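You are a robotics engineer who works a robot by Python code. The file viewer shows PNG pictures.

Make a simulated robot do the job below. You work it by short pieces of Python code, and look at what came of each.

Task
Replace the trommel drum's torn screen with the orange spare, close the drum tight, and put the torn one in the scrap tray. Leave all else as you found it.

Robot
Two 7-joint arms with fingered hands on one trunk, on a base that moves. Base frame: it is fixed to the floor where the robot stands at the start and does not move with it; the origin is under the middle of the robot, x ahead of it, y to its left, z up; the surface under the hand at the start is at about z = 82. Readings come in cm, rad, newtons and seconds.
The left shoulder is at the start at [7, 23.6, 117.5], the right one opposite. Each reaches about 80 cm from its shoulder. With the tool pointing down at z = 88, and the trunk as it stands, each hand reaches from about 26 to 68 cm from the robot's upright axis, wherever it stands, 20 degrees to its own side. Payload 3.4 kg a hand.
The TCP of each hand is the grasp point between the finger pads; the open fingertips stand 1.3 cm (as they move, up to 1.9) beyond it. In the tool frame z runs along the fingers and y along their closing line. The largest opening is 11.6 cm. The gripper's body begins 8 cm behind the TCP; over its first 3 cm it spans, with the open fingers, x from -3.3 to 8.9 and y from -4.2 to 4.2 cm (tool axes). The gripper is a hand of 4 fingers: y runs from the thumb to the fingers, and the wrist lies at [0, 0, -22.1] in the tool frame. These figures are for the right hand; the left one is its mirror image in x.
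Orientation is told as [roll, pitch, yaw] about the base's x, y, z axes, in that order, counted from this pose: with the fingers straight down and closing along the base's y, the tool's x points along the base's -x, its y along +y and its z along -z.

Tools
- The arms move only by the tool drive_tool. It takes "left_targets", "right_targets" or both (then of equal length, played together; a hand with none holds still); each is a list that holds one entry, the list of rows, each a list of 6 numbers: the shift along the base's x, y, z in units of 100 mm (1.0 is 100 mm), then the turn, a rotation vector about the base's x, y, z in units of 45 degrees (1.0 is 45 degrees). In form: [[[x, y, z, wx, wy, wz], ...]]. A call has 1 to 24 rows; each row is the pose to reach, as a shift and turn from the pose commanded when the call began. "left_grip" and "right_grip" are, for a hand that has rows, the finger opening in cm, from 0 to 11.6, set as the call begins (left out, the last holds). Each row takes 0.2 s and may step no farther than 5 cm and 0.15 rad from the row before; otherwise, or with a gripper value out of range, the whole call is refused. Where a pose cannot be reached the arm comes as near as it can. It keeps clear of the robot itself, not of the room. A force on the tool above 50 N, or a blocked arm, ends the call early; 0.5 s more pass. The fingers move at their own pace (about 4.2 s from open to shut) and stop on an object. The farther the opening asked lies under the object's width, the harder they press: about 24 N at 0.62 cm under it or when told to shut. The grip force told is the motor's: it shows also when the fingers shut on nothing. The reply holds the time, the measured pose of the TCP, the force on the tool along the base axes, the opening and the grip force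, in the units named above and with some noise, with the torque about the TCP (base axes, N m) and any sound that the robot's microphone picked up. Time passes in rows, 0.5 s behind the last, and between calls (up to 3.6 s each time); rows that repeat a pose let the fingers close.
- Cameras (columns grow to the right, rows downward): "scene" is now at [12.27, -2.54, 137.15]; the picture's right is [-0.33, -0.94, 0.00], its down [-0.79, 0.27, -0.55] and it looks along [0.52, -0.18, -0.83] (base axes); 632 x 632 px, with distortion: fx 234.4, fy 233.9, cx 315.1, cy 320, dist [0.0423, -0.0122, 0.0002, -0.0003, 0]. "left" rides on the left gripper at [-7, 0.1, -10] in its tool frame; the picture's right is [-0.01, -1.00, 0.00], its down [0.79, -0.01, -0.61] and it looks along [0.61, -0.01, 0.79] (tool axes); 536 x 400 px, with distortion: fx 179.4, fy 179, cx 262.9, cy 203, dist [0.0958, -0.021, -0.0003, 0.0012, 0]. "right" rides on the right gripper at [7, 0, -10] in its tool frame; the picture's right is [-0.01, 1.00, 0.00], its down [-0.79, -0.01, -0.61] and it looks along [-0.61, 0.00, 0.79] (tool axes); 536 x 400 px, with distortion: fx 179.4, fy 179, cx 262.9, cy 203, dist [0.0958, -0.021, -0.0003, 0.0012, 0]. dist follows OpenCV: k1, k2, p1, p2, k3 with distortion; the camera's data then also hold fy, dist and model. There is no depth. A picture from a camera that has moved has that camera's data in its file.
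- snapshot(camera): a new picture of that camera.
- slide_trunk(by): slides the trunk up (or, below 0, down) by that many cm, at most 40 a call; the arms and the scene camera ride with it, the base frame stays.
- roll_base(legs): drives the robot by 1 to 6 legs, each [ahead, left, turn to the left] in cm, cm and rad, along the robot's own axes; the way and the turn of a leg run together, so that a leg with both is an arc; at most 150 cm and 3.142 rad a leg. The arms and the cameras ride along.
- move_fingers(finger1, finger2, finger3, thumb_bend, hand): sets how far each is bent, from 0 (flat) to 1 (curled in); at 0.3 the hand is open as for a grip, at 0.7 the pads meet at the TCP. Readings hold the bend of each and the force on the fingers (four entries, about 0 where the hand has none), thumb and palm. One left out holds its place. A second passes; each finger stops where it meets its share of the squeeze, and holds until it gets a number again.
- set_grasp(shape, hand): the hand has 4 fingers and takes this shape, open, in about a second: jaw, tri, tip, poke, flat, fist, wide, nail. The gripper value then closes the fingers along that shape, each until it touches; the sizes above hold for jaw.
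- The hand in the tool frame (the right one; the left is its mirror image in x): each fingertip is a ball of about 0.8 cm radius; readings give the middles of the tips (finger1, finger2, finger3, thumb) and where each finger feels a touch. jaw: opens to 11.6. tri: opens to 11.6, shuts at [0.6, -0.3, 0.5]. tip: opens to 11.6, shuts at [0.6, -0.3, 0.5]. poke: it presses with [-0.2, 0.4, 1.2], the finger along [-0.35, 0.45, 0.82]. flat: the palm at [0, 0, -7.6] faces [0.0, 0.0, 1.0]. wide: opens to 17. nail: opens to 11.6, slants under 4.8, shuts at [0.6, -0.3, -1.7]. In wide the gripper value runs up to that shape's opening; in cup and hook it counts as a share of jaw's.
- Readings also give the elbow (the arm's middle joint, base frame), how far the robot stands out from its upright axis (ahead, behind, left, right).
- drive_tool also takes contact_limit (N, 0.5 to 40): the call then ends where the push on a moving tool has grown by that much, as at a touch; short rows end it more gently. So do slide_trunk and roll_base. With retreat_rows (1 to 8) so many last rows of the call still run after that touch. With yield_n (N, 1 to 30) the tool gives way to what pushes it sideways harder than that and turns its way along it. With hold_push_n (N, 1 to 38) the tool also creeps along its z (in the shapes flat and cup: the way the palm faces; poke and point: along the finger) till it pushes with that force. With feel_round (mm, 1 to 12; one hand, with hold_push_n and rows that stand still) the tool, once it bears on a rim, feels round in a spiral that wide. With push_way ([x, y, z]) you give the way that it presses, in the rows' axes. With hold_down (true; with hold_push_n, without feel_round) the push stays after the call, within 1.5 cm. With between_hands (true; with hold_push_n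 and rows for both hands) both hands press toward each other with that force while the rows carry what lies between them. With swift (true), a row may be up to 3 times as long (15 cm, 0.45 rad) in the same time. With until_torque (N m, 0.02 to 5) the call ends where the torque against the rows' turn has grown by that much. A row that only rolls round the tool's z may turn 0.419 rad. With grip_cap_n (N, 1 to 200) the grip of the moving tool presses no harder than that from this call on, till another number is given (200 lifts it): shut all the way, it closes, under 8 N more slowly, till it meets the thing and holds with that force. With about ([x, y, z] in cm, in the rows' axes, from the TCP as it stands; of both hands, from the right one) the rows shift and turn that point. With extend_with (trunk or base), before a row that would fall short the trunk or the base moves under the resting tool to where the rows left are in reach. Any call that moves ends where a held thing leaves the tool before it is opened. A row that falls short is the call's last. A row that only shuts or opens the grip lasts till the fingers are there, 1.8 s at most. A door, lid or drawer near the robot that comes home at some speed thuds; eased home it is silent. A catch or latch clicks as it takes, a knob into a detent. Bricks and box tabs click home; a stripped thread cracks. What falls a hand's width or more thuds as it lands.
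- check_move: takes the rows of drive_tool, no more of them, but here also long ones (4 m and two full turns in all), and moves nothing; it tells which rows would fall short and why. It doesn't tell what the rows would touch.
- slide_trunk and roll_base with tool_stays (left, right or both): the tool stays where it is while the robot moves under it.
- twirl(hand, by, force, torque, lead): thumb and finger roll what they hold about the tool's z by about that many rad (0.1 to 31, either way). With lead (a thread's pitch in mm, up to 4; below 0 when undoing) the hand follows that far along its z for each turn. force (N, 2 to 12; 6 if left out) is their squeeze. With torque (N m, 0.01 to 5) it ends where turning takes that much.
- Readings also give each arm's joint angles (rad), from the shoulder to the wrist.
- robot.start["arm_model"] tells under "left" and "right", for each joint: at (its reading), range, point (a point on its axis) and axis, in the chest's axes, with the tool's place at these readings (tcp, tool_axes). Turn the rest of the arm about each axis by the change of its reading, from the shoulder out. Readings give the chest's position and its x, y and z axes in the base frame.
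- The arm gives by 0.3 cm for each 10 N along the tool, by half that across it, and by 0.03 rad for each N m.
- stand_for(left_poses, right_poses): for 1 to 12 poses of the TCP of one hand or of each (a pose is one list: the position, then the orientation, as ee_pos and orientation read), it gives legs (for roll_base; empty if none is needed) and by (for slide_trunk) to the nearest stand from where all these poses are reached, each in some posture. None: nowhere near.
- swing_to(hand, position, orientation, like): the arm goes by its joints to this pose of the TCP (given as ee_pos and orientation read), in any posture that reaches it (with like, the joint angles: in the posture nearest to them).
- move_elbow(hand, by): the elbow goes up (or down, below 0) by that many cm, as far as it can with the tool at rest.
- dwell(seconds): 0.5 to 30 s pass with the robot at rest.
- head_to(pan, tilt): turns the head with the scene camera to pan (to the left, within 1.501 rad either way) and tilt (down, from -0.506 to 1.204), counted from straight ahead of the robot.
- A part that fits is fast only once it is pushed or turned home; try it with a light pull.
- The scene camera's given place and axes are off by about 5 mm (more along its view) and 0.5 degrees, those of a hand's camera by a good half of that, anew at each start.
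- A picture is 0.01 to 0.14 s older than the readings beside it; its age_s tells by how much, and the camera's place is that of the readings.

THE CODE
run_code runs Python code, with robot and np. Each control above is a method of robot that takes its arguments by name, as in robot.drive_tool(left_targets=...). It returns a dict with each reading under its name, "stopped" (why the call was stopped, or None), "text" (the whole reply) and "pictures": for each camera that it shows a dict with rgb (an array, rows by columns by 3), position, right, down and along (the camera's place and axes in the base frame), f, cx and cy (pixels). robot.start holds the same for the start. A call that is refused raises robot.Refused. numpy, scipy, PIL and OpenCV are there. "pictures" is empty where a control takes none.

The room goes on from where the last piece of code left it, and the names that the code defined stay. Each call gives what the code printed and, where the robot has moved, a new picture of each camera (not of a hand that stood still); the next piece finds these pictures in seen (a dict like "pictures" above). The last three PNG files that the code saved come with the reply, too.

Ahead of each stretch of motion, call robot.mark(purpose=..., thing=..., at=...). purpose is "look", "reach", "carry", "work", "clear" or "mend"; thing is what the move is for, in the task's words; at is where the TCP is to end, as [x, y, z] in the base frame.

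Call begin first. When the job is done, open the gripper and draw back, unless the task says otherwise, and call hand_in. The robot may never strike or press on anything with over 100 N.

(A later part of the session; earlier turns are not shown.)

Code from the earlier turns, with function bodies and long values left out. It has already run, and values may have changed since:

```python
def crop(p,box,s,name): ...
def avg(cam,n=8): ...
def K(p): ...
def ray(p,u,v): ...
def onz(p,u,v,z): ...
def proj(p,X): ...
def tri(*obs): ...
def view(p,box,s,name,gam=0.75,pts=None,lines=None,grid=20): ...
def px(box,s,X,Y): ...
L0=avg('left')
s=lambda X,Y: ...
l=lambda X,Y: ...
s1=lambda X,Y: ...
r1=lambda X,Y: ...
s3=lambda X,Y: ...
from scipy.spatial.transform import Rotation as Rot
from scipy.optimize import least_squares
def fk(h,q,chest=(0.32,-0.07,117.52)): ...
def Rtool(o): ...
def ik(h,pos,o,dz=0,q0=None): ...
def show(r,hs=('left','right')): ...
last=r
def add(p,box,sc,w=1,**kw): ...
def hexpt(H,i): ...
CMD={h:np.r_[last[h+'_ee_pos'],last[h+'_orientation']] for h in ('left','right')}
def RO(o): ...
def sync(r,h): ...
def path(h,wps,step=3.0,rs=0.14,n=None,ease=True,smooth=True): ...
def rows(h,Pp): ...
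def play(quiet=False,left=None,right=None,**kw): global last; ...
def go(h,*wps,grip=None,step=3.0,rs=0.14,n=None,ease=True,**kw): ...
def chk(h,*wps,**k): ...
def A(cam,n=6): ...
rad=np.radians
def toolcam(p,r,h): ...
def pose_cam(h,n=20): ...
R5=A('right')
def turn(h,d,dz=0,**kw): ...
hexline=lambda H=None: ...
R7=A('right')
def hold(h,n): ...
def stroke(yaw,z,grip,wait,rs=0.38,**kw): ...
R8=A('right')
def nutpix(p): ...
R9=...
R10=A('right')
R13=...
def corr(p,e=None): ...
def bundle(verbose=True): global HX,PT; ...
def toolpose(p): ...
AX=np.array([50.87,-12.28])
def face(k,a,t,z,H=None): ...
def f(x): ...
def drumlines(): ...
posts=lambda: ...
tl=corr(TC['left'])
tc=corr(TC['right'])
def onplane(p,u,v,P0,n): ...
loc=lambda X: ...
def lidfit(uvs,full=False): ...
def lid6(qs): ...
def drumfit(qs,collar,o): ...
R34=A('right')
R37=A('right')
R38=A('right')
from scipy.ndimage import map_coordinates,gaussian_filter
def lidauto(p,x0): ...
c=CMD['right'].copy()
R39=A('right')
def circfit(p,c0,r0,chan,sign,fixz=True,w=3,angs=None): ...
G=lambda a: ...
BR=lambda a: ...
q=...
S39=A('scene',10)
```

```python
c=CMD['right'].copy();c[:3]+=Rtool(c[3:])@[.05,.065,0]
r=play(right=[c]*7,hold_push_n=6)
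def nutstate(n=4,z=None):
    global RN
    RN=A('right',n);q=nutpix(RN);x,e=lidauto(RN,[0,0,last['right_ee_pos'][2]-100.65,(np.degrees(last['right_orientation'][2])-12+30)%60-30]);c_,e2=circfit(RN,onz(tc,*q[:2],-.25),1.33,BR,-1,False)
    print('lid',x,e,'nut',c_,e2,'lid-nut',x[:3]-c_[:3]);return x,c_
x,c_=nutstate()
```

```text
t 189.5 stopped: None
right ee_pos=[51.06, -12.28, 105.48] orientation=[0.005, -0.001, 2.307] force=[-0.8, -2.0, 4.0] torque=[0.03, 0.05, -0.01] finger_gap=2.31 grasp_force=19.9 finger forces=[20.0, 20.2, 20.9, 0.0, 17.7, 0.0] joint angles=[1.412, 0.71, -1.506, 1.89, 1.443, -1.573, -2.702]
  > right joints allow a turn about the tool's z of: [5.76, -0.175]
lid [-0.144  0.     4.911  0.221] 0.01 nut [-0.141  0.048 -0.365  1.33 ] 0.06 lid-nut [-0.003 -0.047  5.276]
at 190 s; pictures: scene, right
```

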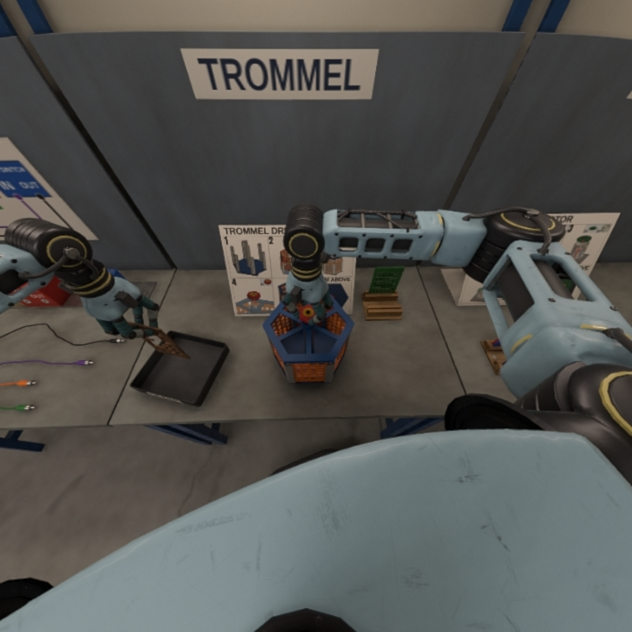

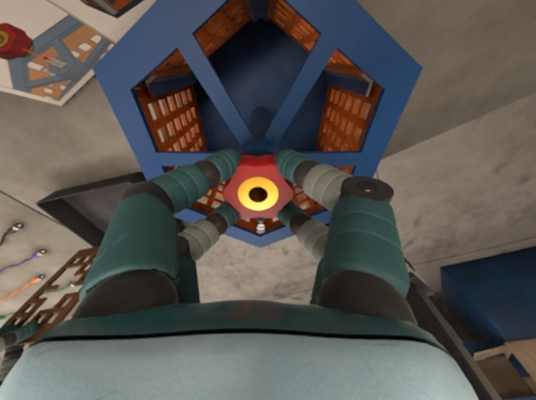

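```python
robot.mark(purpose='work',thing="the drum's red nut",at=[*AX,104.8])
off=np.array([-.13,.06,0]);c=CMD['right'].copy();axis=c[:3]+Rtool(c[3:])@off;print(axis)
e=c.copy();e[5]=rad(-168);e[3:5]=0
Pp=path('right',[e],rs=.3)
for p in Pp: p[:3]=axis-Rtool(p[3:])@off
r=play(right=Pp,hold_push_n=4,until_torque=0.3)
x,c_=nutstate()
view(corr(RN),(160,100,360,260),5,'a.png')
```

```text
[ 50.928 -12.224 105.48 ]
t 193.9 stopped: None
right ee_pos=[50.92, -12.27, 105.45] orientation=[0.003, 0.0, -2.931] force=[-0.8, -1.4, 2.4] torque=[0.03, 0.03, 0.06] finger_gap=2.34 grasp_force=20.3 finger forces=[18.9, 20.4, 20.8, 0.1, 17.8, 0.0] joint angles=[1.045, 0.628, -1.093, 1.894, 1.204, -1.833, 2.477]
  > right joints allow a turn about the tool's z of: [0.524, -5.411]
lid [-0.112  0.06   4.772  0.257] 0.1 nut [-0.199  0.027 -0.275  1.33 ] 0.06 lid-nut [0.087 0.033 5.047]
at 194 s; pictures: scene, right, a.png
```

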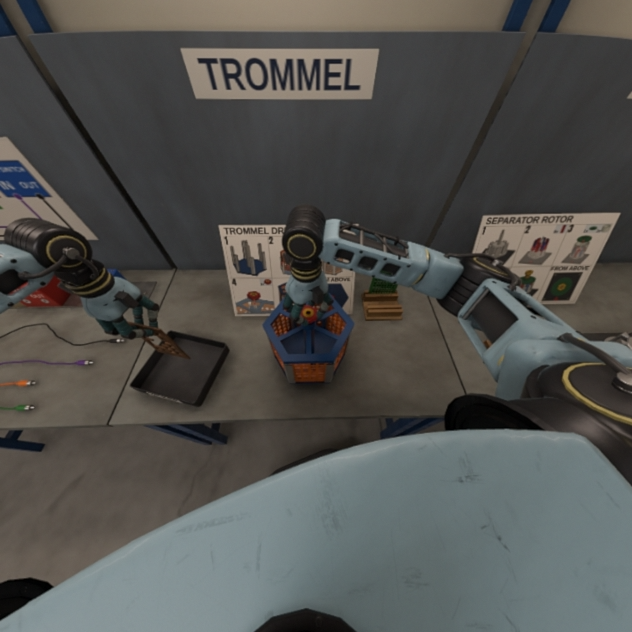

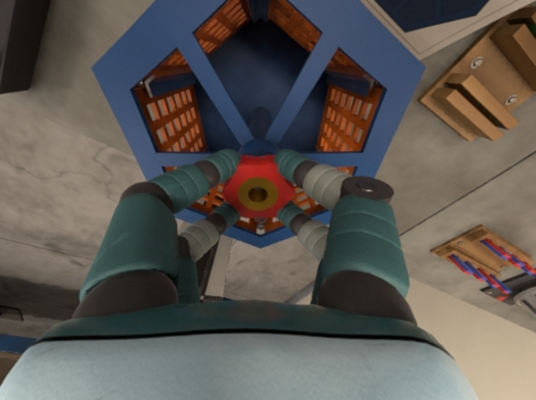

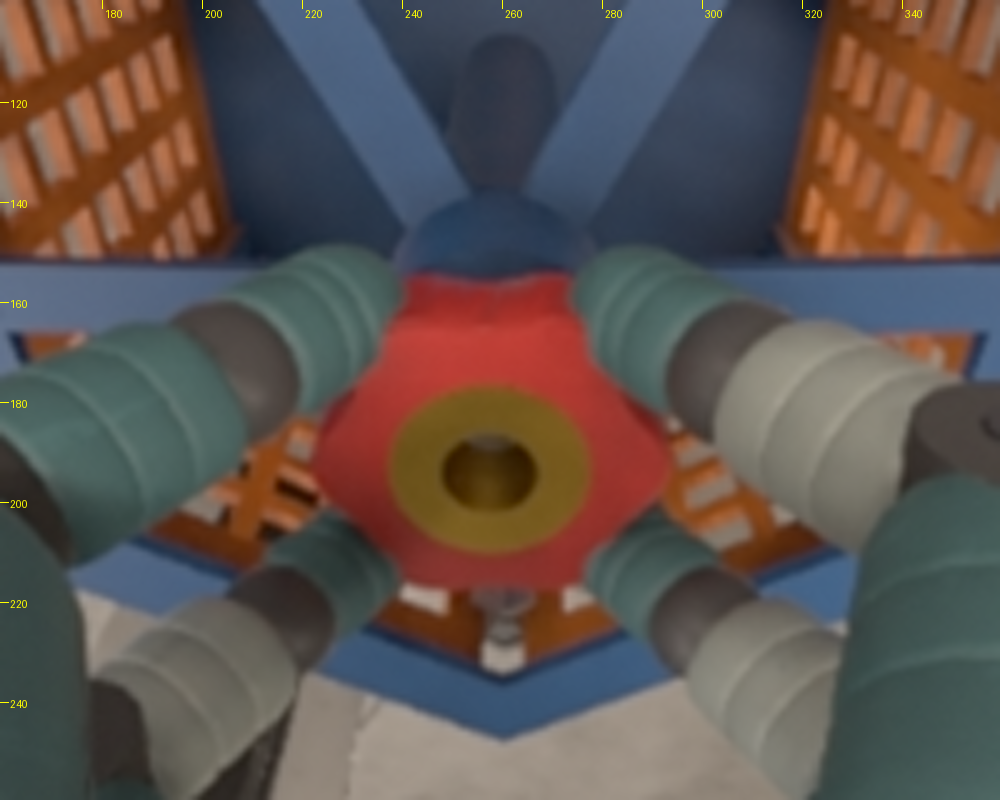

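```python
x5,_=lidauto(R5,[0,0,4.2,0]);c5,_=circfit(R5,onz(tc,*nutpix(R5)[:2],-.25),1.33,BR,-1,False);print('tight ref',x5,c5,x5[:3]-c5[:3])
def windback(dxy=(0,0),dz=0,yaw=132):
    c=CMD['right'].copy();c[:3]+=Rtool(c[3:])@[dxy[0],dxy[1],0];c[2]+=dz;c[3:]=[0,0,rad(yaw)]
    return play(right=np.vstack([hold('right',4),path('right',[c],rs=.38)]),right_grip=4.5,quiet=True)
def screw(yaw=-168,rs=.33,tq=.3):
    r=play(right=hold('right',5),right_grip=1.2,grip_cap_n=20,quiet=True)
    if r['stopped']: show(r);return r
    c=CMD['right'].copy();c[2]-=0.2*(c[5]-rad(yaw))/(2*np.pi);c[5]=rad(yaw)
    return play(right=path('right',[c],rs=rs),until_torque=tq)
CMD['right'][3:5]=0
r=windback((-.15,.04),.08);show(r,['right']);x,c_=nutstate()
r=screw();x,c_=nutstate();ns=2
if not r['stopped']:
    r=windback();r=screw();x,c_=nutstate();ns=3
view(corr(RN),(160,100,360,260),5,'a.png')
```

```text
tight ref [ 0.061 -0.014  4.127 -0.055] [ 0.018 -0.006 -0.358  1.33 ] [ 0.042 -0.008  4.485]
t 199.0 stopped: None
right ee_pos=[50.83, -12.14, 105.34] orientation=[-0.001, 0.0, 2.302] force=[0.2, -0.6, -0.5] torque=[-0.01, -0.01, 0.0] finger_gap=4.63 grasp_force=0.0 finger forces=[0.0, 0.0, 0.0, 0.0, 0.0, 0.0] joint angles=[1.332, 0.705, -1.421, 1.901, 1.395, -1.623, -2.693]
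  > right joints allow a turn about the tool's z of: [5.76, -0.175]
lid [ 0.1   -0.003  4.736 -0.647] 0.1 nut [ 0.097  0.055 -0.39   1.33 ] 0.06 lid-nut [ 0.003 -0.058  5.126]
t 205.4 stopped: None
right ee_pos=[50.77, -12.3, 105.14] orientation=[0.003, -0.004, -2.94] force=[-0.8, -2.2, 1.6] torque=[-0.04, -0.02, 0.01] finger_gap=2.51 grasp_force=19.6 finger forces=[19.1, 19.6, 18.2, 0.0, 17.6, 0.1] joint angles=[1.052, 0.635, -1.108, 1.897, 1.215, -1.822, 2.491]
  > right joints allow a turn about the tool's z of: [0.524, -5.411]
lid [ 0.151  0.046  4.54  -0.277] 0.2 nut [ 0.051  0.022 -0.374  1.33 ] 0.06 lid-nut [0.1   0.024 4.914]
t 216.2 stopped: None
right ee_pos=[50.88, -12.25, 104.98] orientation=[0.0, -0.009, -2.937] force=[-2.1, -2.3, 0.2] torque=[-0.06, 0.0, 0.01] finger_gap=2.53 grasp_force=19.7 finger forces=[18.9, 17.3, 15.9, 0.0, 16.4, 0.0] joint angles=[1.044, 0.634, -1.105, 1.892, 1.208, -1.82, 2.482]
  > right joints allow a turn about the tool's z of: [0.524, -5.411]
lid [0.09  0.052 4.401 0.213] 0.3 nut [-0.038  0.005 -0.339  1.33 ] 0.06 lid-nut [0.128 0.046 4.74 ]
at 216 s; pictures: scene, right, a.png
```

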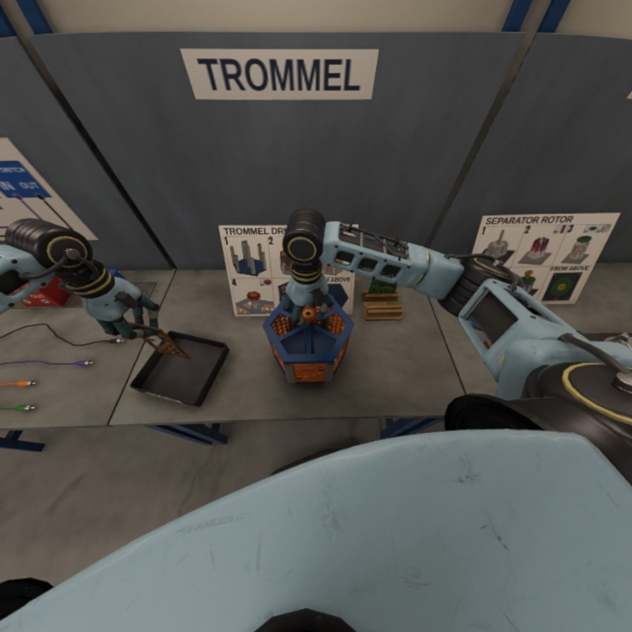

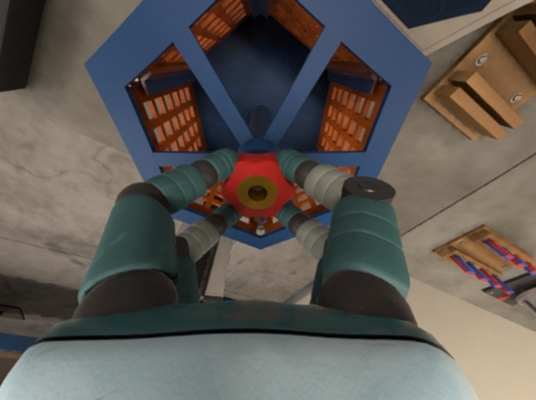

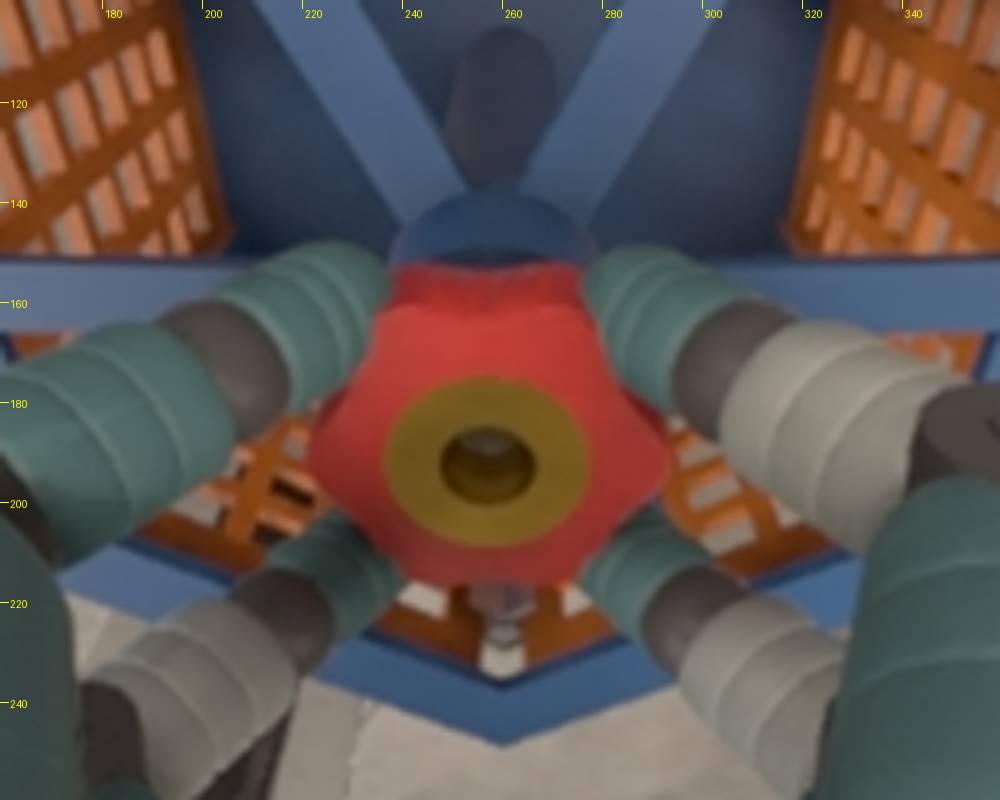

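```python
r=windback();r=screw(rs=.24,tq=.2);x,c_=nutstate();ns=4
view(corr(RN),(160,100,360,260),5,'a.png')
```

```text
t 228.4 stopped: None
right ee_pos=[50.8, -12.28, 104.95] orientation=[-0.001, -0.003, -2.935] force=[-1.7, 0.7, 0.5] torque=[0.0, -0.04, 0.01] finger_gap=2.58 grasp_force=19.6 finger forces=[14.9, 12.4, 15.1, 0.0, 12.6, 0.0] joint angles=[1.058, 0.646, -1.124, 1.897, 1.22, -1.803, 2.485]
  > right joints allow a turn about the tool's z of: [0.524, -5.411]
lid [ 0.125  0.057  4.207 -0.062] 0.2 nut [ 0.011  0.006 -0.398  1.33 ] 0.06 lid-nut [0.114 0.051 4.605]
at 228 s; pictures: scene, a.png
```

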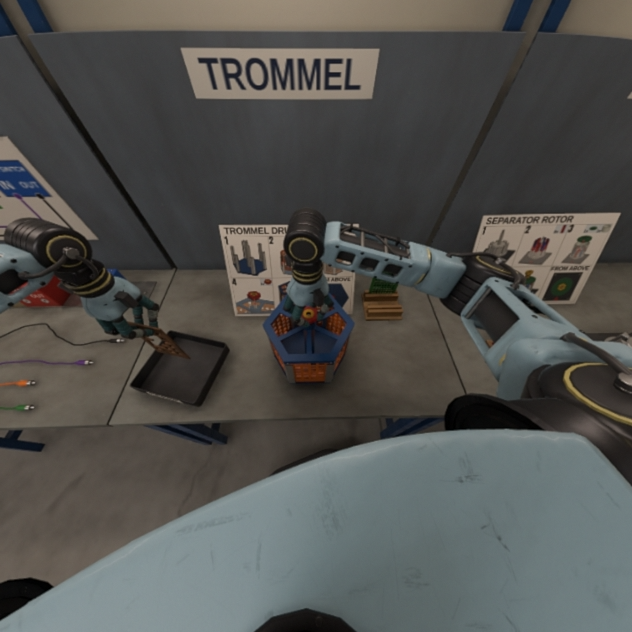

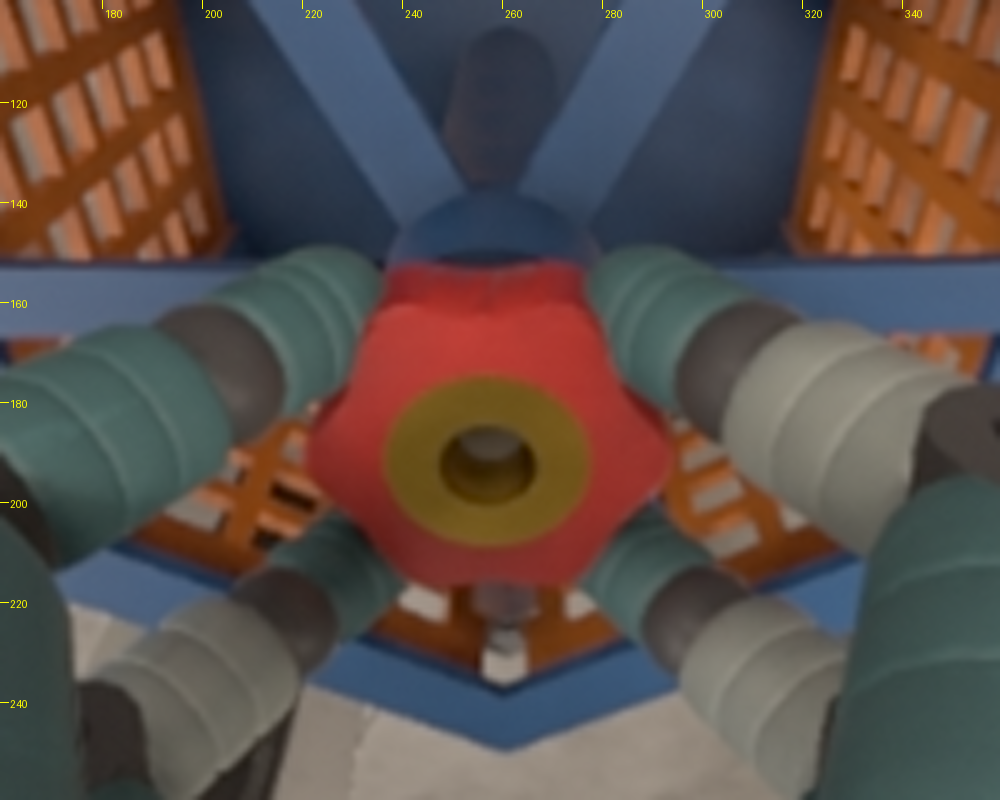

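```python
r=windback();r=screw(rs=.115,tq=.2);x,c_=nutstate();ns=5
view(corr(RN),(100,60,420,270),3.5,'a.png',lines=hexline())
```

```text
t 245.5 stopped: stopped in row 22 (right hand): the torque grew by the amount asked; the commanded pose is now the measured one
right ee_pos=[50.88, -12.36, 104.78] orientation=[0.001, -0.007, -2.645] force=[-2.5, -1.5, 0.7] torque=[0.04, -0.05, -0.1] finger_gap=2.51 grasp_force=20.1 finger forces=[19.1, 17.2, 17.6, 0.0, 17.5, 0.0] joint angles=[1.063, 0.646, -1.136, 1.895, 1.22, -1.798, 2.199]
  > right joints allow a turn about the tool's z of: [0.873, -5.236]
  > stopped in row 22 (right hand): the torque grew by the amount asked; the commanded pose is now the measured one
lid [ 0.003  0.104  4.071 15.793] 0.64 nut [ 0.025  0.006 -0.397  1.33 ] 0.05 lid-nut [-0.022  0.098  4.467]
at 246 s; pictures: scene, right, a.png
```

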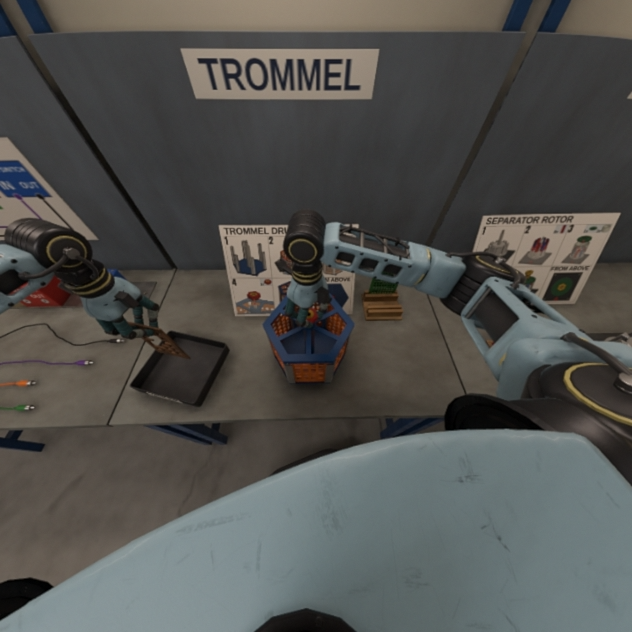

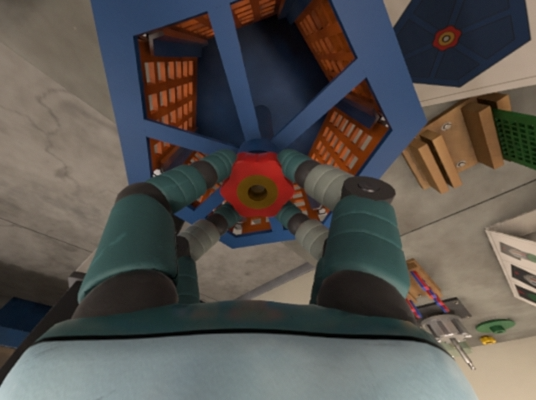

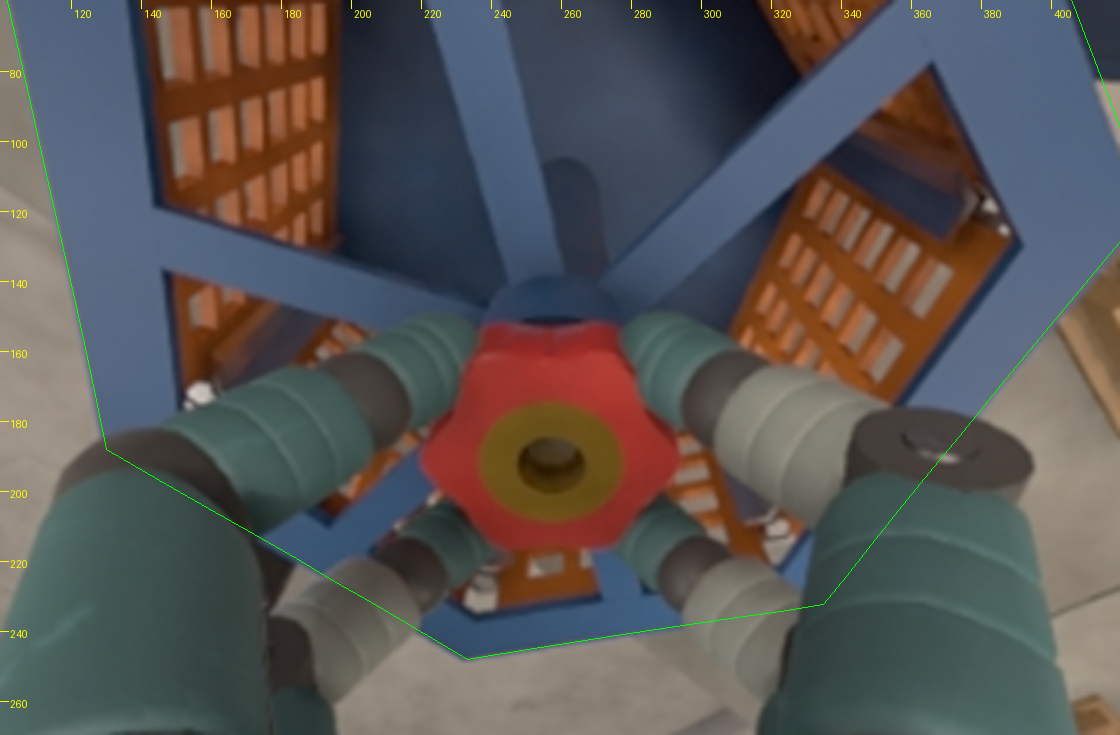

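```python
def lobeang(p):
    a=p['rgbf'];red=gaussian_filter(a[...,0]-a[...,1]-.5*a[...,2],.5);c0,_=circfit(p,onz(tc,*nutpix(p)[:2],-.25),1.33,BR,-1,False)
    out=[]
    for a0 in (90,270):
        an=rad(np.arange(a0-14,a0+14.1,1));rs=np.arange(1.9,2.6,.01);R_=[]
        for t in an:
            uv=proj(tc,c0[:3]+rs[:,None]*[np.cos(t),np.sin(t),0]);v=map_coordinates(red,[uv[:,1],uv[:,0]],order=1);R_.append(v.sum())
        k=np.polyfit(np.degrees(an)-a0,R_,2);out.append(-k[1]/2/k[0])
    return np.round(out,1)
print(lobeang(RN))
c=CMD['right'].copy()
r=play(right=[c-[0,0,0,0,0,d] for d in (.005,.01,.015,.018,.018,.018,.018)])
RN=A('right',4);print(lobeang(RN))
```

```text
[-4.4 17.3]
t 247.0 stopped: None
right ee_pos=[50.88, -12.37, 104.78] orientation=[-0.001, -0.007, -2.663] force=[0.3, 0.2, -0.5] torque=[0.02, 0.0, 0.13] finger_gap=2.52 grasp_force=20.1 finger forces=[18.9, 16.9, 17.2, 0.0, 18.4, 0.1] joint angles=[1.059, 0.649, -1.133, 1.897, 1.222, -1.796, 2.213]
  > right joints allow a turn about the tool's z of: [0.873, -5.236]
[-6.6 19.2]
at 247 s; pictures: scene
```

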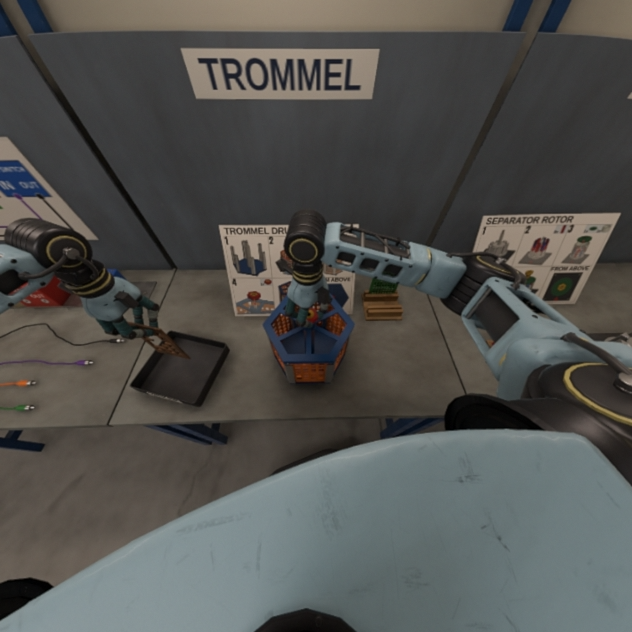

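```python
Rb=RN
c=CMD['right'].copy()
r=play(right=[c-[0,0,0,0,0,.013*(i+1)] for i in range(24)],until_torque=.35)
x,c_=nutstate()
view(corr(RN),(200,140,320,230),8,'a.png');view(corr(Rb),(200,140,320,230),8,'b.png')
view(corr(RN),(100,60,420,270),3.5,'c.png',lines=hexline())
```

```text
t 250.1 stopped: stopped in row 8 (right hand): the torque grew by the amount asked; the commanded pose is now the measured one
right ee_pos=[50.89, -12.37, 104.76] orientation=[-0.005, -0.007, -2.729] force=[-1.2, -1.6, 1.2] torque=[0.04, -0.03, 0.33] finger_gap=2.55 grasp_force=20.3 finger forces=[20.3, 18.4, 18.6, 0.0, 18.4, 0.0] joint angles=[1.052, 0.644, -1.124, 1.894, 1.216, -1.799, 2.274]
  > right joints allow a turn about the tool's z of: [0.698, -5.236]
  > stopped in row 8 (right hand): the torque grew by the amount asked; the commanded pose is now the measured one
lid [ 0.156  0.085  4.037 12.85 ] 0.4 nut [ 0.029 -0.014 -0.42   1.33 ] 0.06 lid-nut [0.127 0.1   4.457]
at 250 s; pictures: scene, right, a.png, b.png, c.png
```

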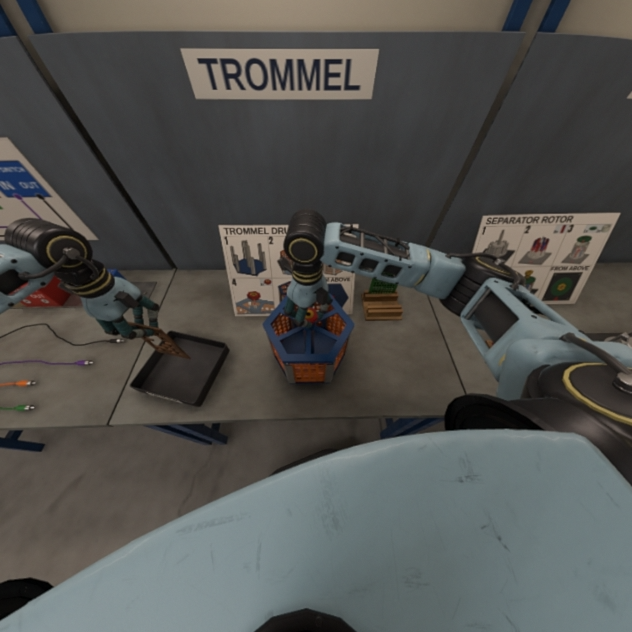

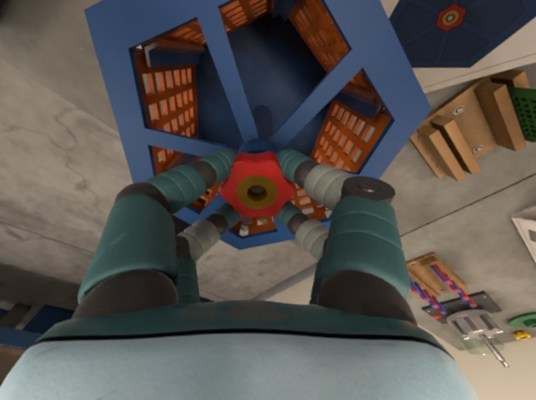

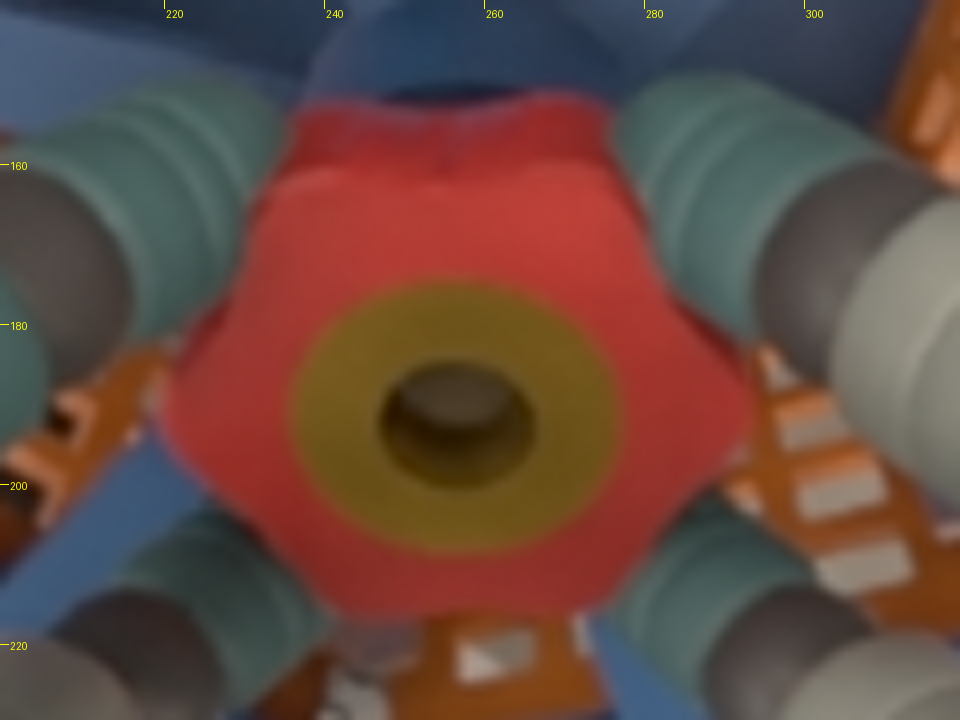

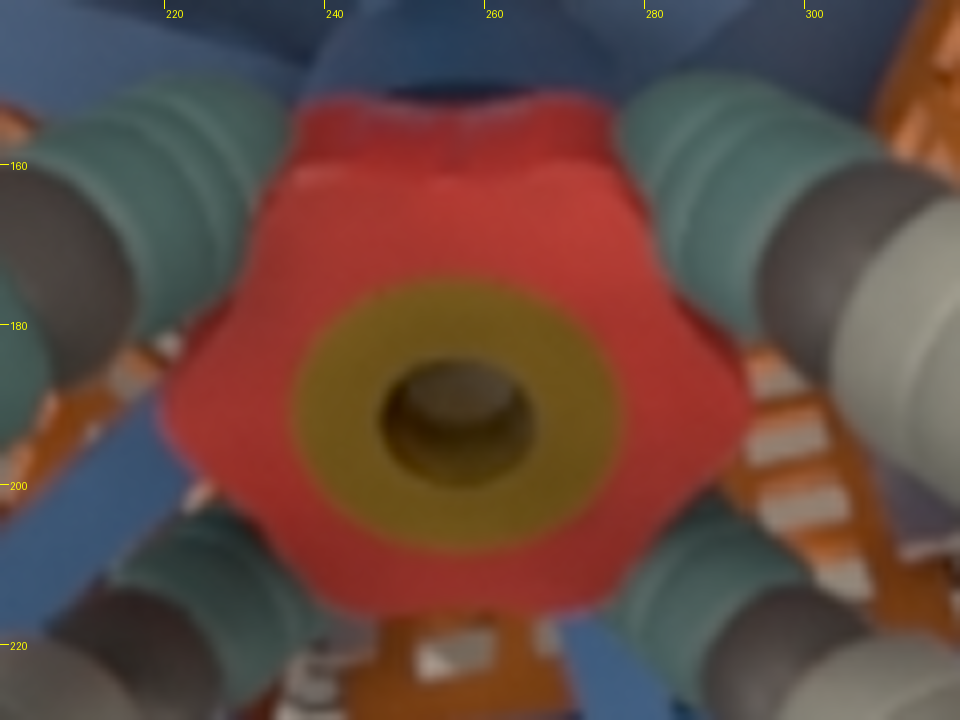

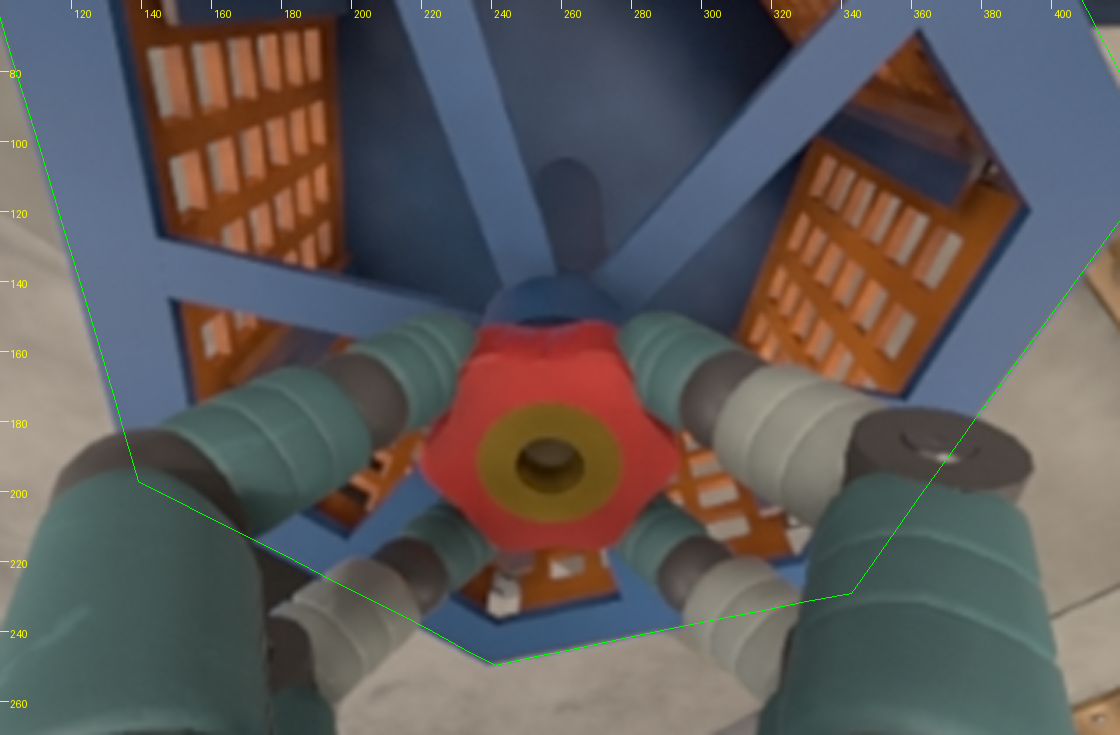

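```python
robot.mark(purpose='clear',thing="the drum's red nut",at=[46,-32,116])
c=CMD['right'].copy()
Pp=np.vstack([hold('right',4),path('right',[c+[0,0,4.5,0,0,0]],step=1.5)])
r=play(right=Pp,right_grip=5.5)
R41=A('right')
Pp=path('right',[[49.5,-18,114,0,0,rad(-145)],[46,-32,116,0,0,rad(-125)]]);t=robot.check_move(right_targets=[rows('right',Pp)])['text'];print(t)
if t.startswith('every'): r=play(right=Pp)
L9=A('left');S41=A('scene');print(r['left_ee_pos'],r['left_orientation'],pose_cam('left',1),r['left_finger forces'])
view(corr(L9),(140,0,390,280),4,'a.png')
view(corr(S41),(115,305,245,420),8,'b.png',grid=10)
view(corr(R41),(110,40,410,250),4,'c.png',lines=hexline())
```

```text
t 253.1 stopped: None
right ee_pos=[50.74, -12.32, 109.09] orientation=[-0.002, -0.007, -2.74] force=[-0.9, -0.7, 0.3] torque=[-0.04, 0.01, -0.01] finger_gap=5.52 grasp_force=0.0 finger forces=[0.1, 0.0, 0.1, 0.0, 0.0, 0.0] joint angles=[1.229, 0.672, -1.192, 1.909, 1.374, -1.806, 2.334]
  > right joints allow a turn about the tool's z of: [0.698, -5.236]
every row is in reach
right fingertips at the last pose, as now bent (base frame): [[49.9, -32.4, 115.5], [47.7, -35.5, 115.5], [41.9, -31.3, 115.3], [44.1, -28.3, 115.4]]
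t 256.2 stopped: None
right ee_pos=[45.96, -32.12, 115.9] orientation=[-0.001, -0.001, -2.193] force=[0.5, 0.4, 0.3] torque=[-0.02, -0.02, 0.0] finger_gap=5.52 grasp_force=0.0 finger forces=[0.1, 0.0, 0.0, 0.0, 0.0, 0.0] joint angles=[1.258, 1.374, -1.018, 2.126, 1.649, -1.808, 1.368]
  > right joints allow a turn about the tool's z of: [1.571, -4.363]
[59.08, 23.98, 106.0] [0.001, 0.002, 0.979] [ 59.018  23.978 105.84    0.001   0.      0.976] [13.4, 14.0, 13.8, 0.1, 13.6, 0.2]
at 256 s; pictures: scene, right, a.png, b.png, c.png
```

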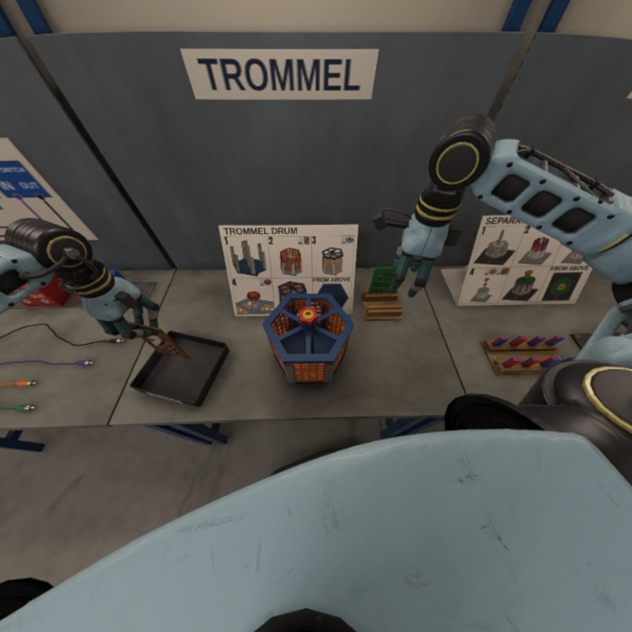

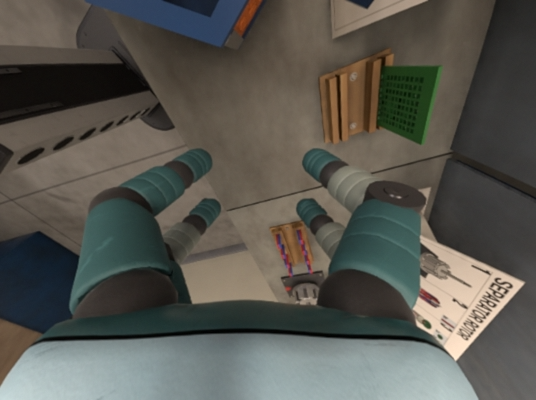

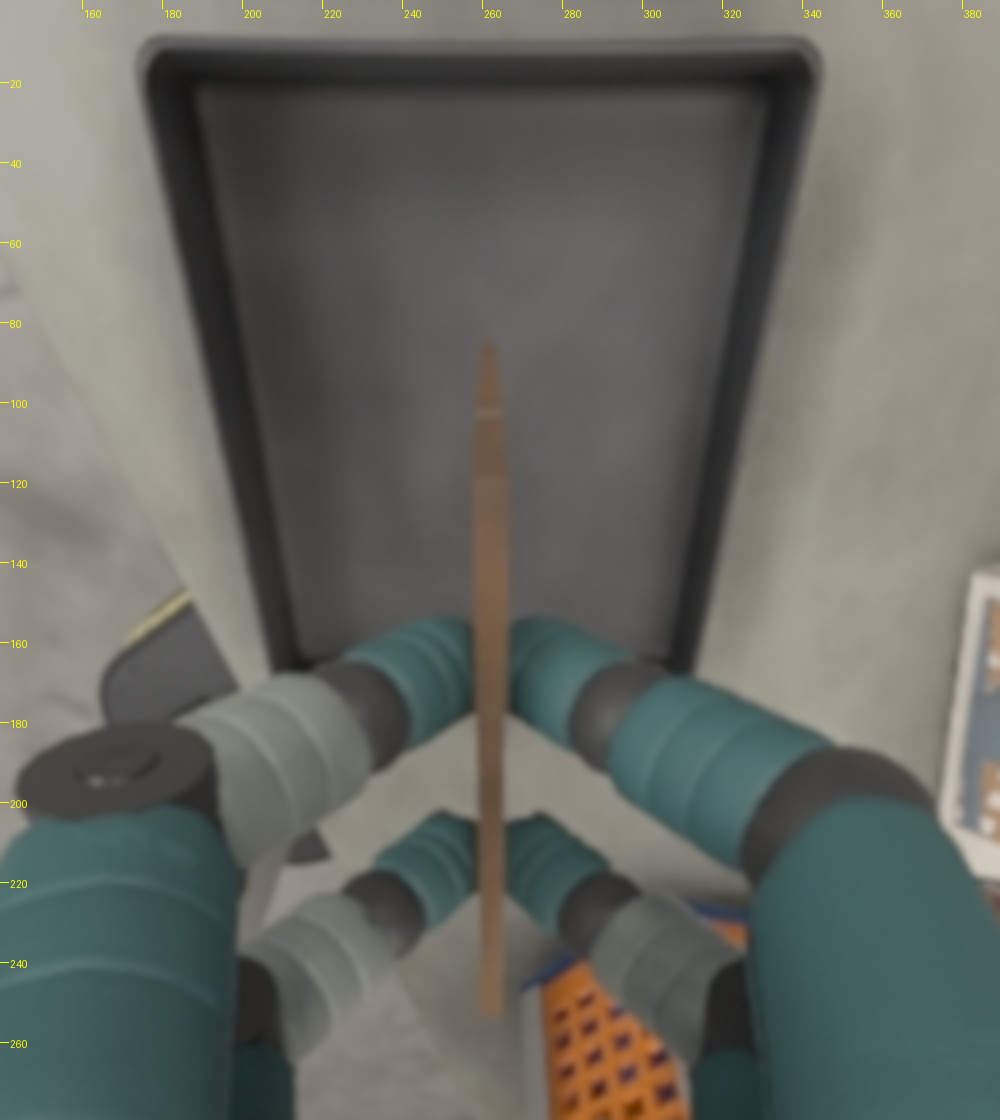

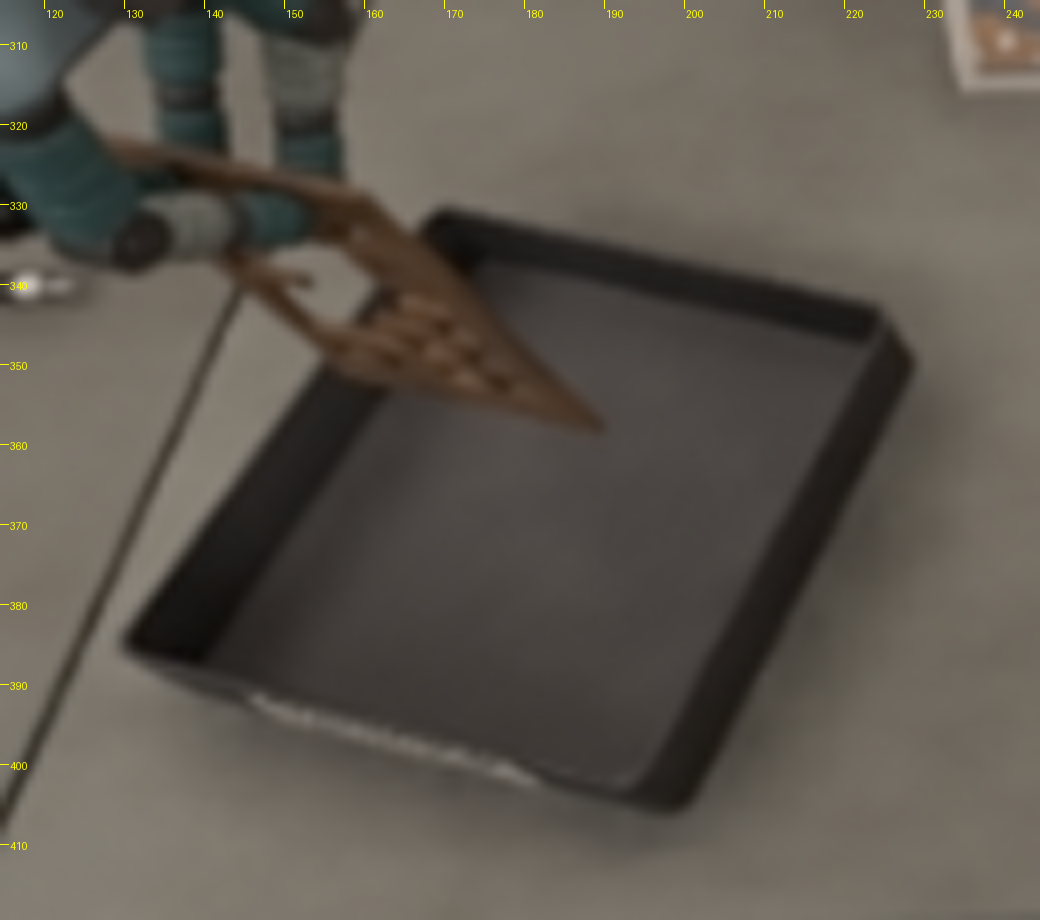

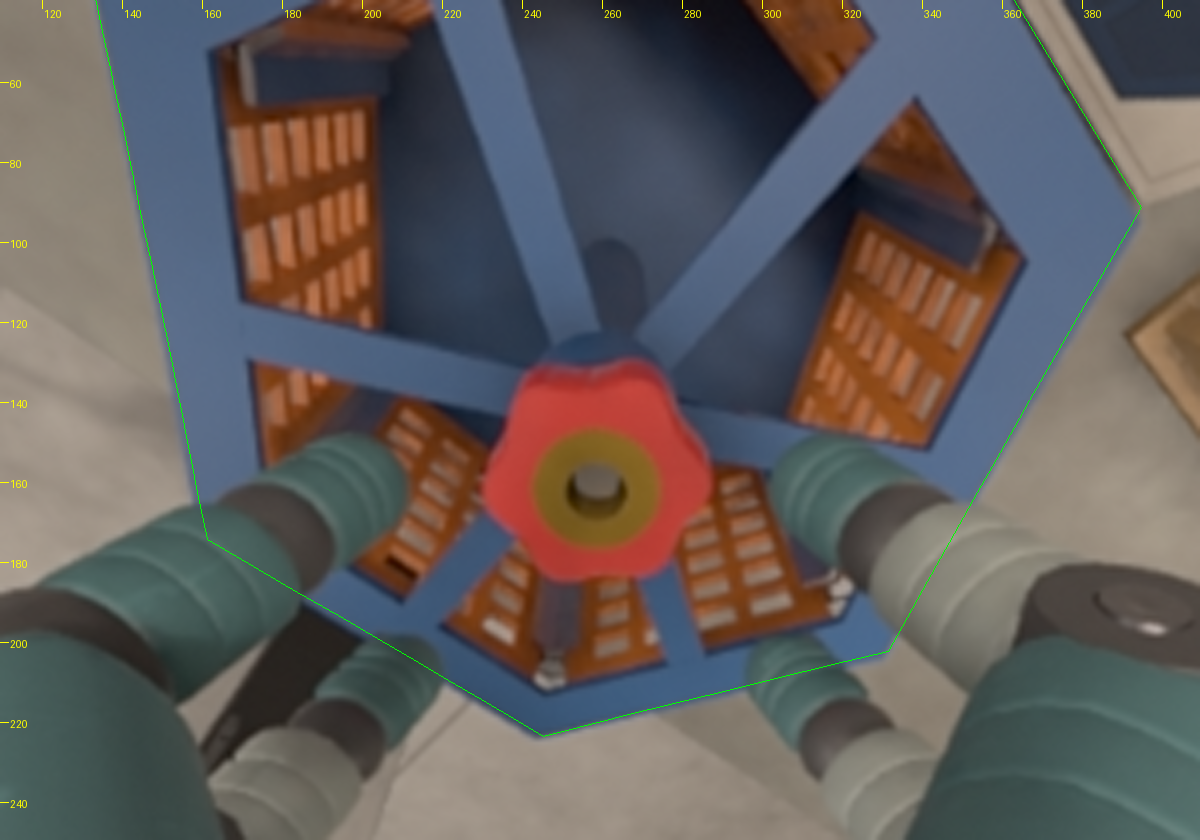

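```python
c=corr(L9);b=(140,0)
FD=np.array([np.cos(rad(-34)),np.sin(rad(-34)),0]);LD=np.array([np.cos(rad(56)),np.sin(rad(56)),0]);O=np.array([59.05,24,0])
tl_=lambda X:np.array([(X-O)@FD,(X-O)@LD,X[2]])
for q in [(193,88),(770,90),(297,657),(668,655)]: print('floor',tl_(onz(c,*px(b,4,*q),82.5)))
for q in [(140,50),(822,50),(272,672),(697,675)]: print('rim',tl_(onz(c,*px(b,4,*q),86.4)))
print(tl_(tri((c,*px(b,4,770,90)),(corr(S41),*px((115,305),8,480,260)))[0]),tl_(tri((c,*px(b,4,193,88)),(corr(L0),*px((0,0),2,68,127)))[0]),tl_(tri((c,*px(b,4,138,36)),(corr(S41),*px((115,305),8,116,652)))[0]))
print('screen',onz(tl,*px(b,4,489,343),14.6),onz(tl,*px(b,4,491,1018),-.9))
CMD['left'][:]=[59.05,24,105.95,0,0,rad(56)]
def lean(th,f,l,zb):
    R=Rot.from_rotvec(-LD*rad(th))*RO([0,0,rad(56)]);B=O+FD*f+LD*l+[0,0,zb]
    return np.r_[B+R.apply([0,0,14.6]),R.as_euler('xyz')]
N=18;u=np.linspace(0,1,N+1)[1:];u=u*u*(3-2*u)
Pp=np.array([lean(58*s,7.0*s,1.0*s,91.35+(84.2-91.35)*s**1.3) for s in u]);print(Pp[-1])
print(robot.check_move(left_targets=[rows('left',Pp)])['text'])
q=last['left_joint angles']
for p in Pp[2::3]:
    q,e,el=ik('left',p[:3]-[7,0,0],p[3:],14,q);print(q,e,el)
```

```text
floor [-9.681 10.313 82.5  ]
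floor [ 8.453 10.408 82.5  ]
floor [-9.757 -8.674 82.5  ]
floor [ 8.525 -8.402 82.5  ]
rim [-9.79 10.57 86.4 ]
rim [ 8.639 10.707 86.4  ]
rim [-9.831 -7.571 86.4  ]
rim [ 8.93  -7.546 86.4  ]
[ 8.289 10.349 83.083] [-9.61  10.285 82.762] [-9.822 10.838 86.172]
screen [-4.874  0.264 14.6  ] [ 4.904  0.07  -0.9  ]
[55.148 27.838 91.937 -1.012 -0.     0.977]
every row is in reach
left fingertips at the last pose, as now bent (base frame): [[56.2, 29.5, 91.1], [54.0, 26.3, 91.1], [54.6, 25.9, 92.3], [56.8, 29.0, 92.2]]
[ 1.436  0.912 -1.512  1.648 -1.666  1.458  0.143] 0.0 [ 25.845  43.532 129.169]
[ 1.363  1.104 -1.507  1.841 -1.733  1.222  0.156] 0.0 [ 21.581  46.788 128.65 ]
[ 1.236  1.309 -1.553  1.991 -1.852  0.83   0.149] 0.0 [ 16.319  49.33  128.334]
[ 1.067  1.404 -1.632  1.992 -2.045  0.362  0.191] 0.0 [ 13.352  50.154 127.806]
[ 0.462  1.353 -1.18   1.872 -2.336  0.054  0.312] 0.0 [ 11.765  49.787 124.393]
[ 0.286  1.293 -1.045  1.793 -2.323 -0.062  0.227] 0.0 [ 11.181  49.271 122.425]
at 256 s; pictures: scene
```

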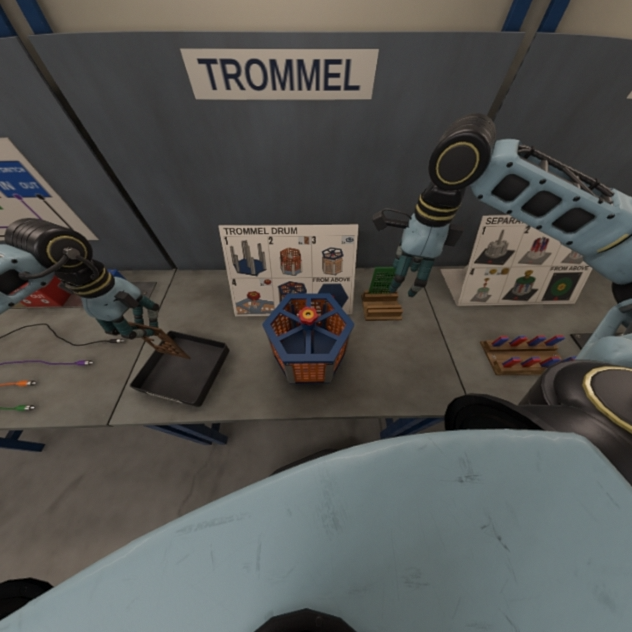

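```python
robot.mark(purpose='carry',thing="the torn screen",at=[55.1,27.8,90.4])
r=play(left=Pp)
if not r['stopped']:
    L10=A('left',3);view(corr(L10),(100,0,430,280),3.5,'c.png')
    r=go('left',CMD['left']-[0,0,1.65,0,0,0],step=.15,ease=False,contact_limit=2.5)
L11=A('left');S42=A('scene')
view(corr(L11),(100,0,430,280),3.5,'a.png')
view(corr(S42),(85,305,245,440),7,'b.png',grid=10)
```

```text
t 260.3 stopped: None
left ee_pos=[55.25, 27.91, 91.96] orientation=[-1.008, 0.001, 0.978] force=[0.0, 0.2, -0.6] torque=[0.01, 0.0, 0.02] finger_gap=0.01 grasp_force=14.5 finger forces=[13.7, 14.1, 13.8, 0.0, 13.6, 0.0] joint angles=[0.216, 1.288, -0.963, 1.799, -2.595, -0.052, 0.483]
  > left joints allow a turn about the tool's z of: [3.665, -3.142]
t 263.1 stopped: None
left ee_pos=[55.12, 28.0, 90.31] orientation=[-1.013, 0.0, 0.979] force=[0.1, -0.1, -0.2] torque=[0.01, -0.06, 0.0] finger_gap=0.01 grasp_force=15.3 finger forces=[13.4, 14.1, 13.6, 0.0, 14.0, 0.1] joint angles=[0.223, 1.241, -0.988, 1.738, -2.604, -0.079, 0.464]
  > left joints allow a turn about the tool's z of: [3.665, -3.142]
at 263 s; pictures: scene, left, c.png, a.png, b.png
```

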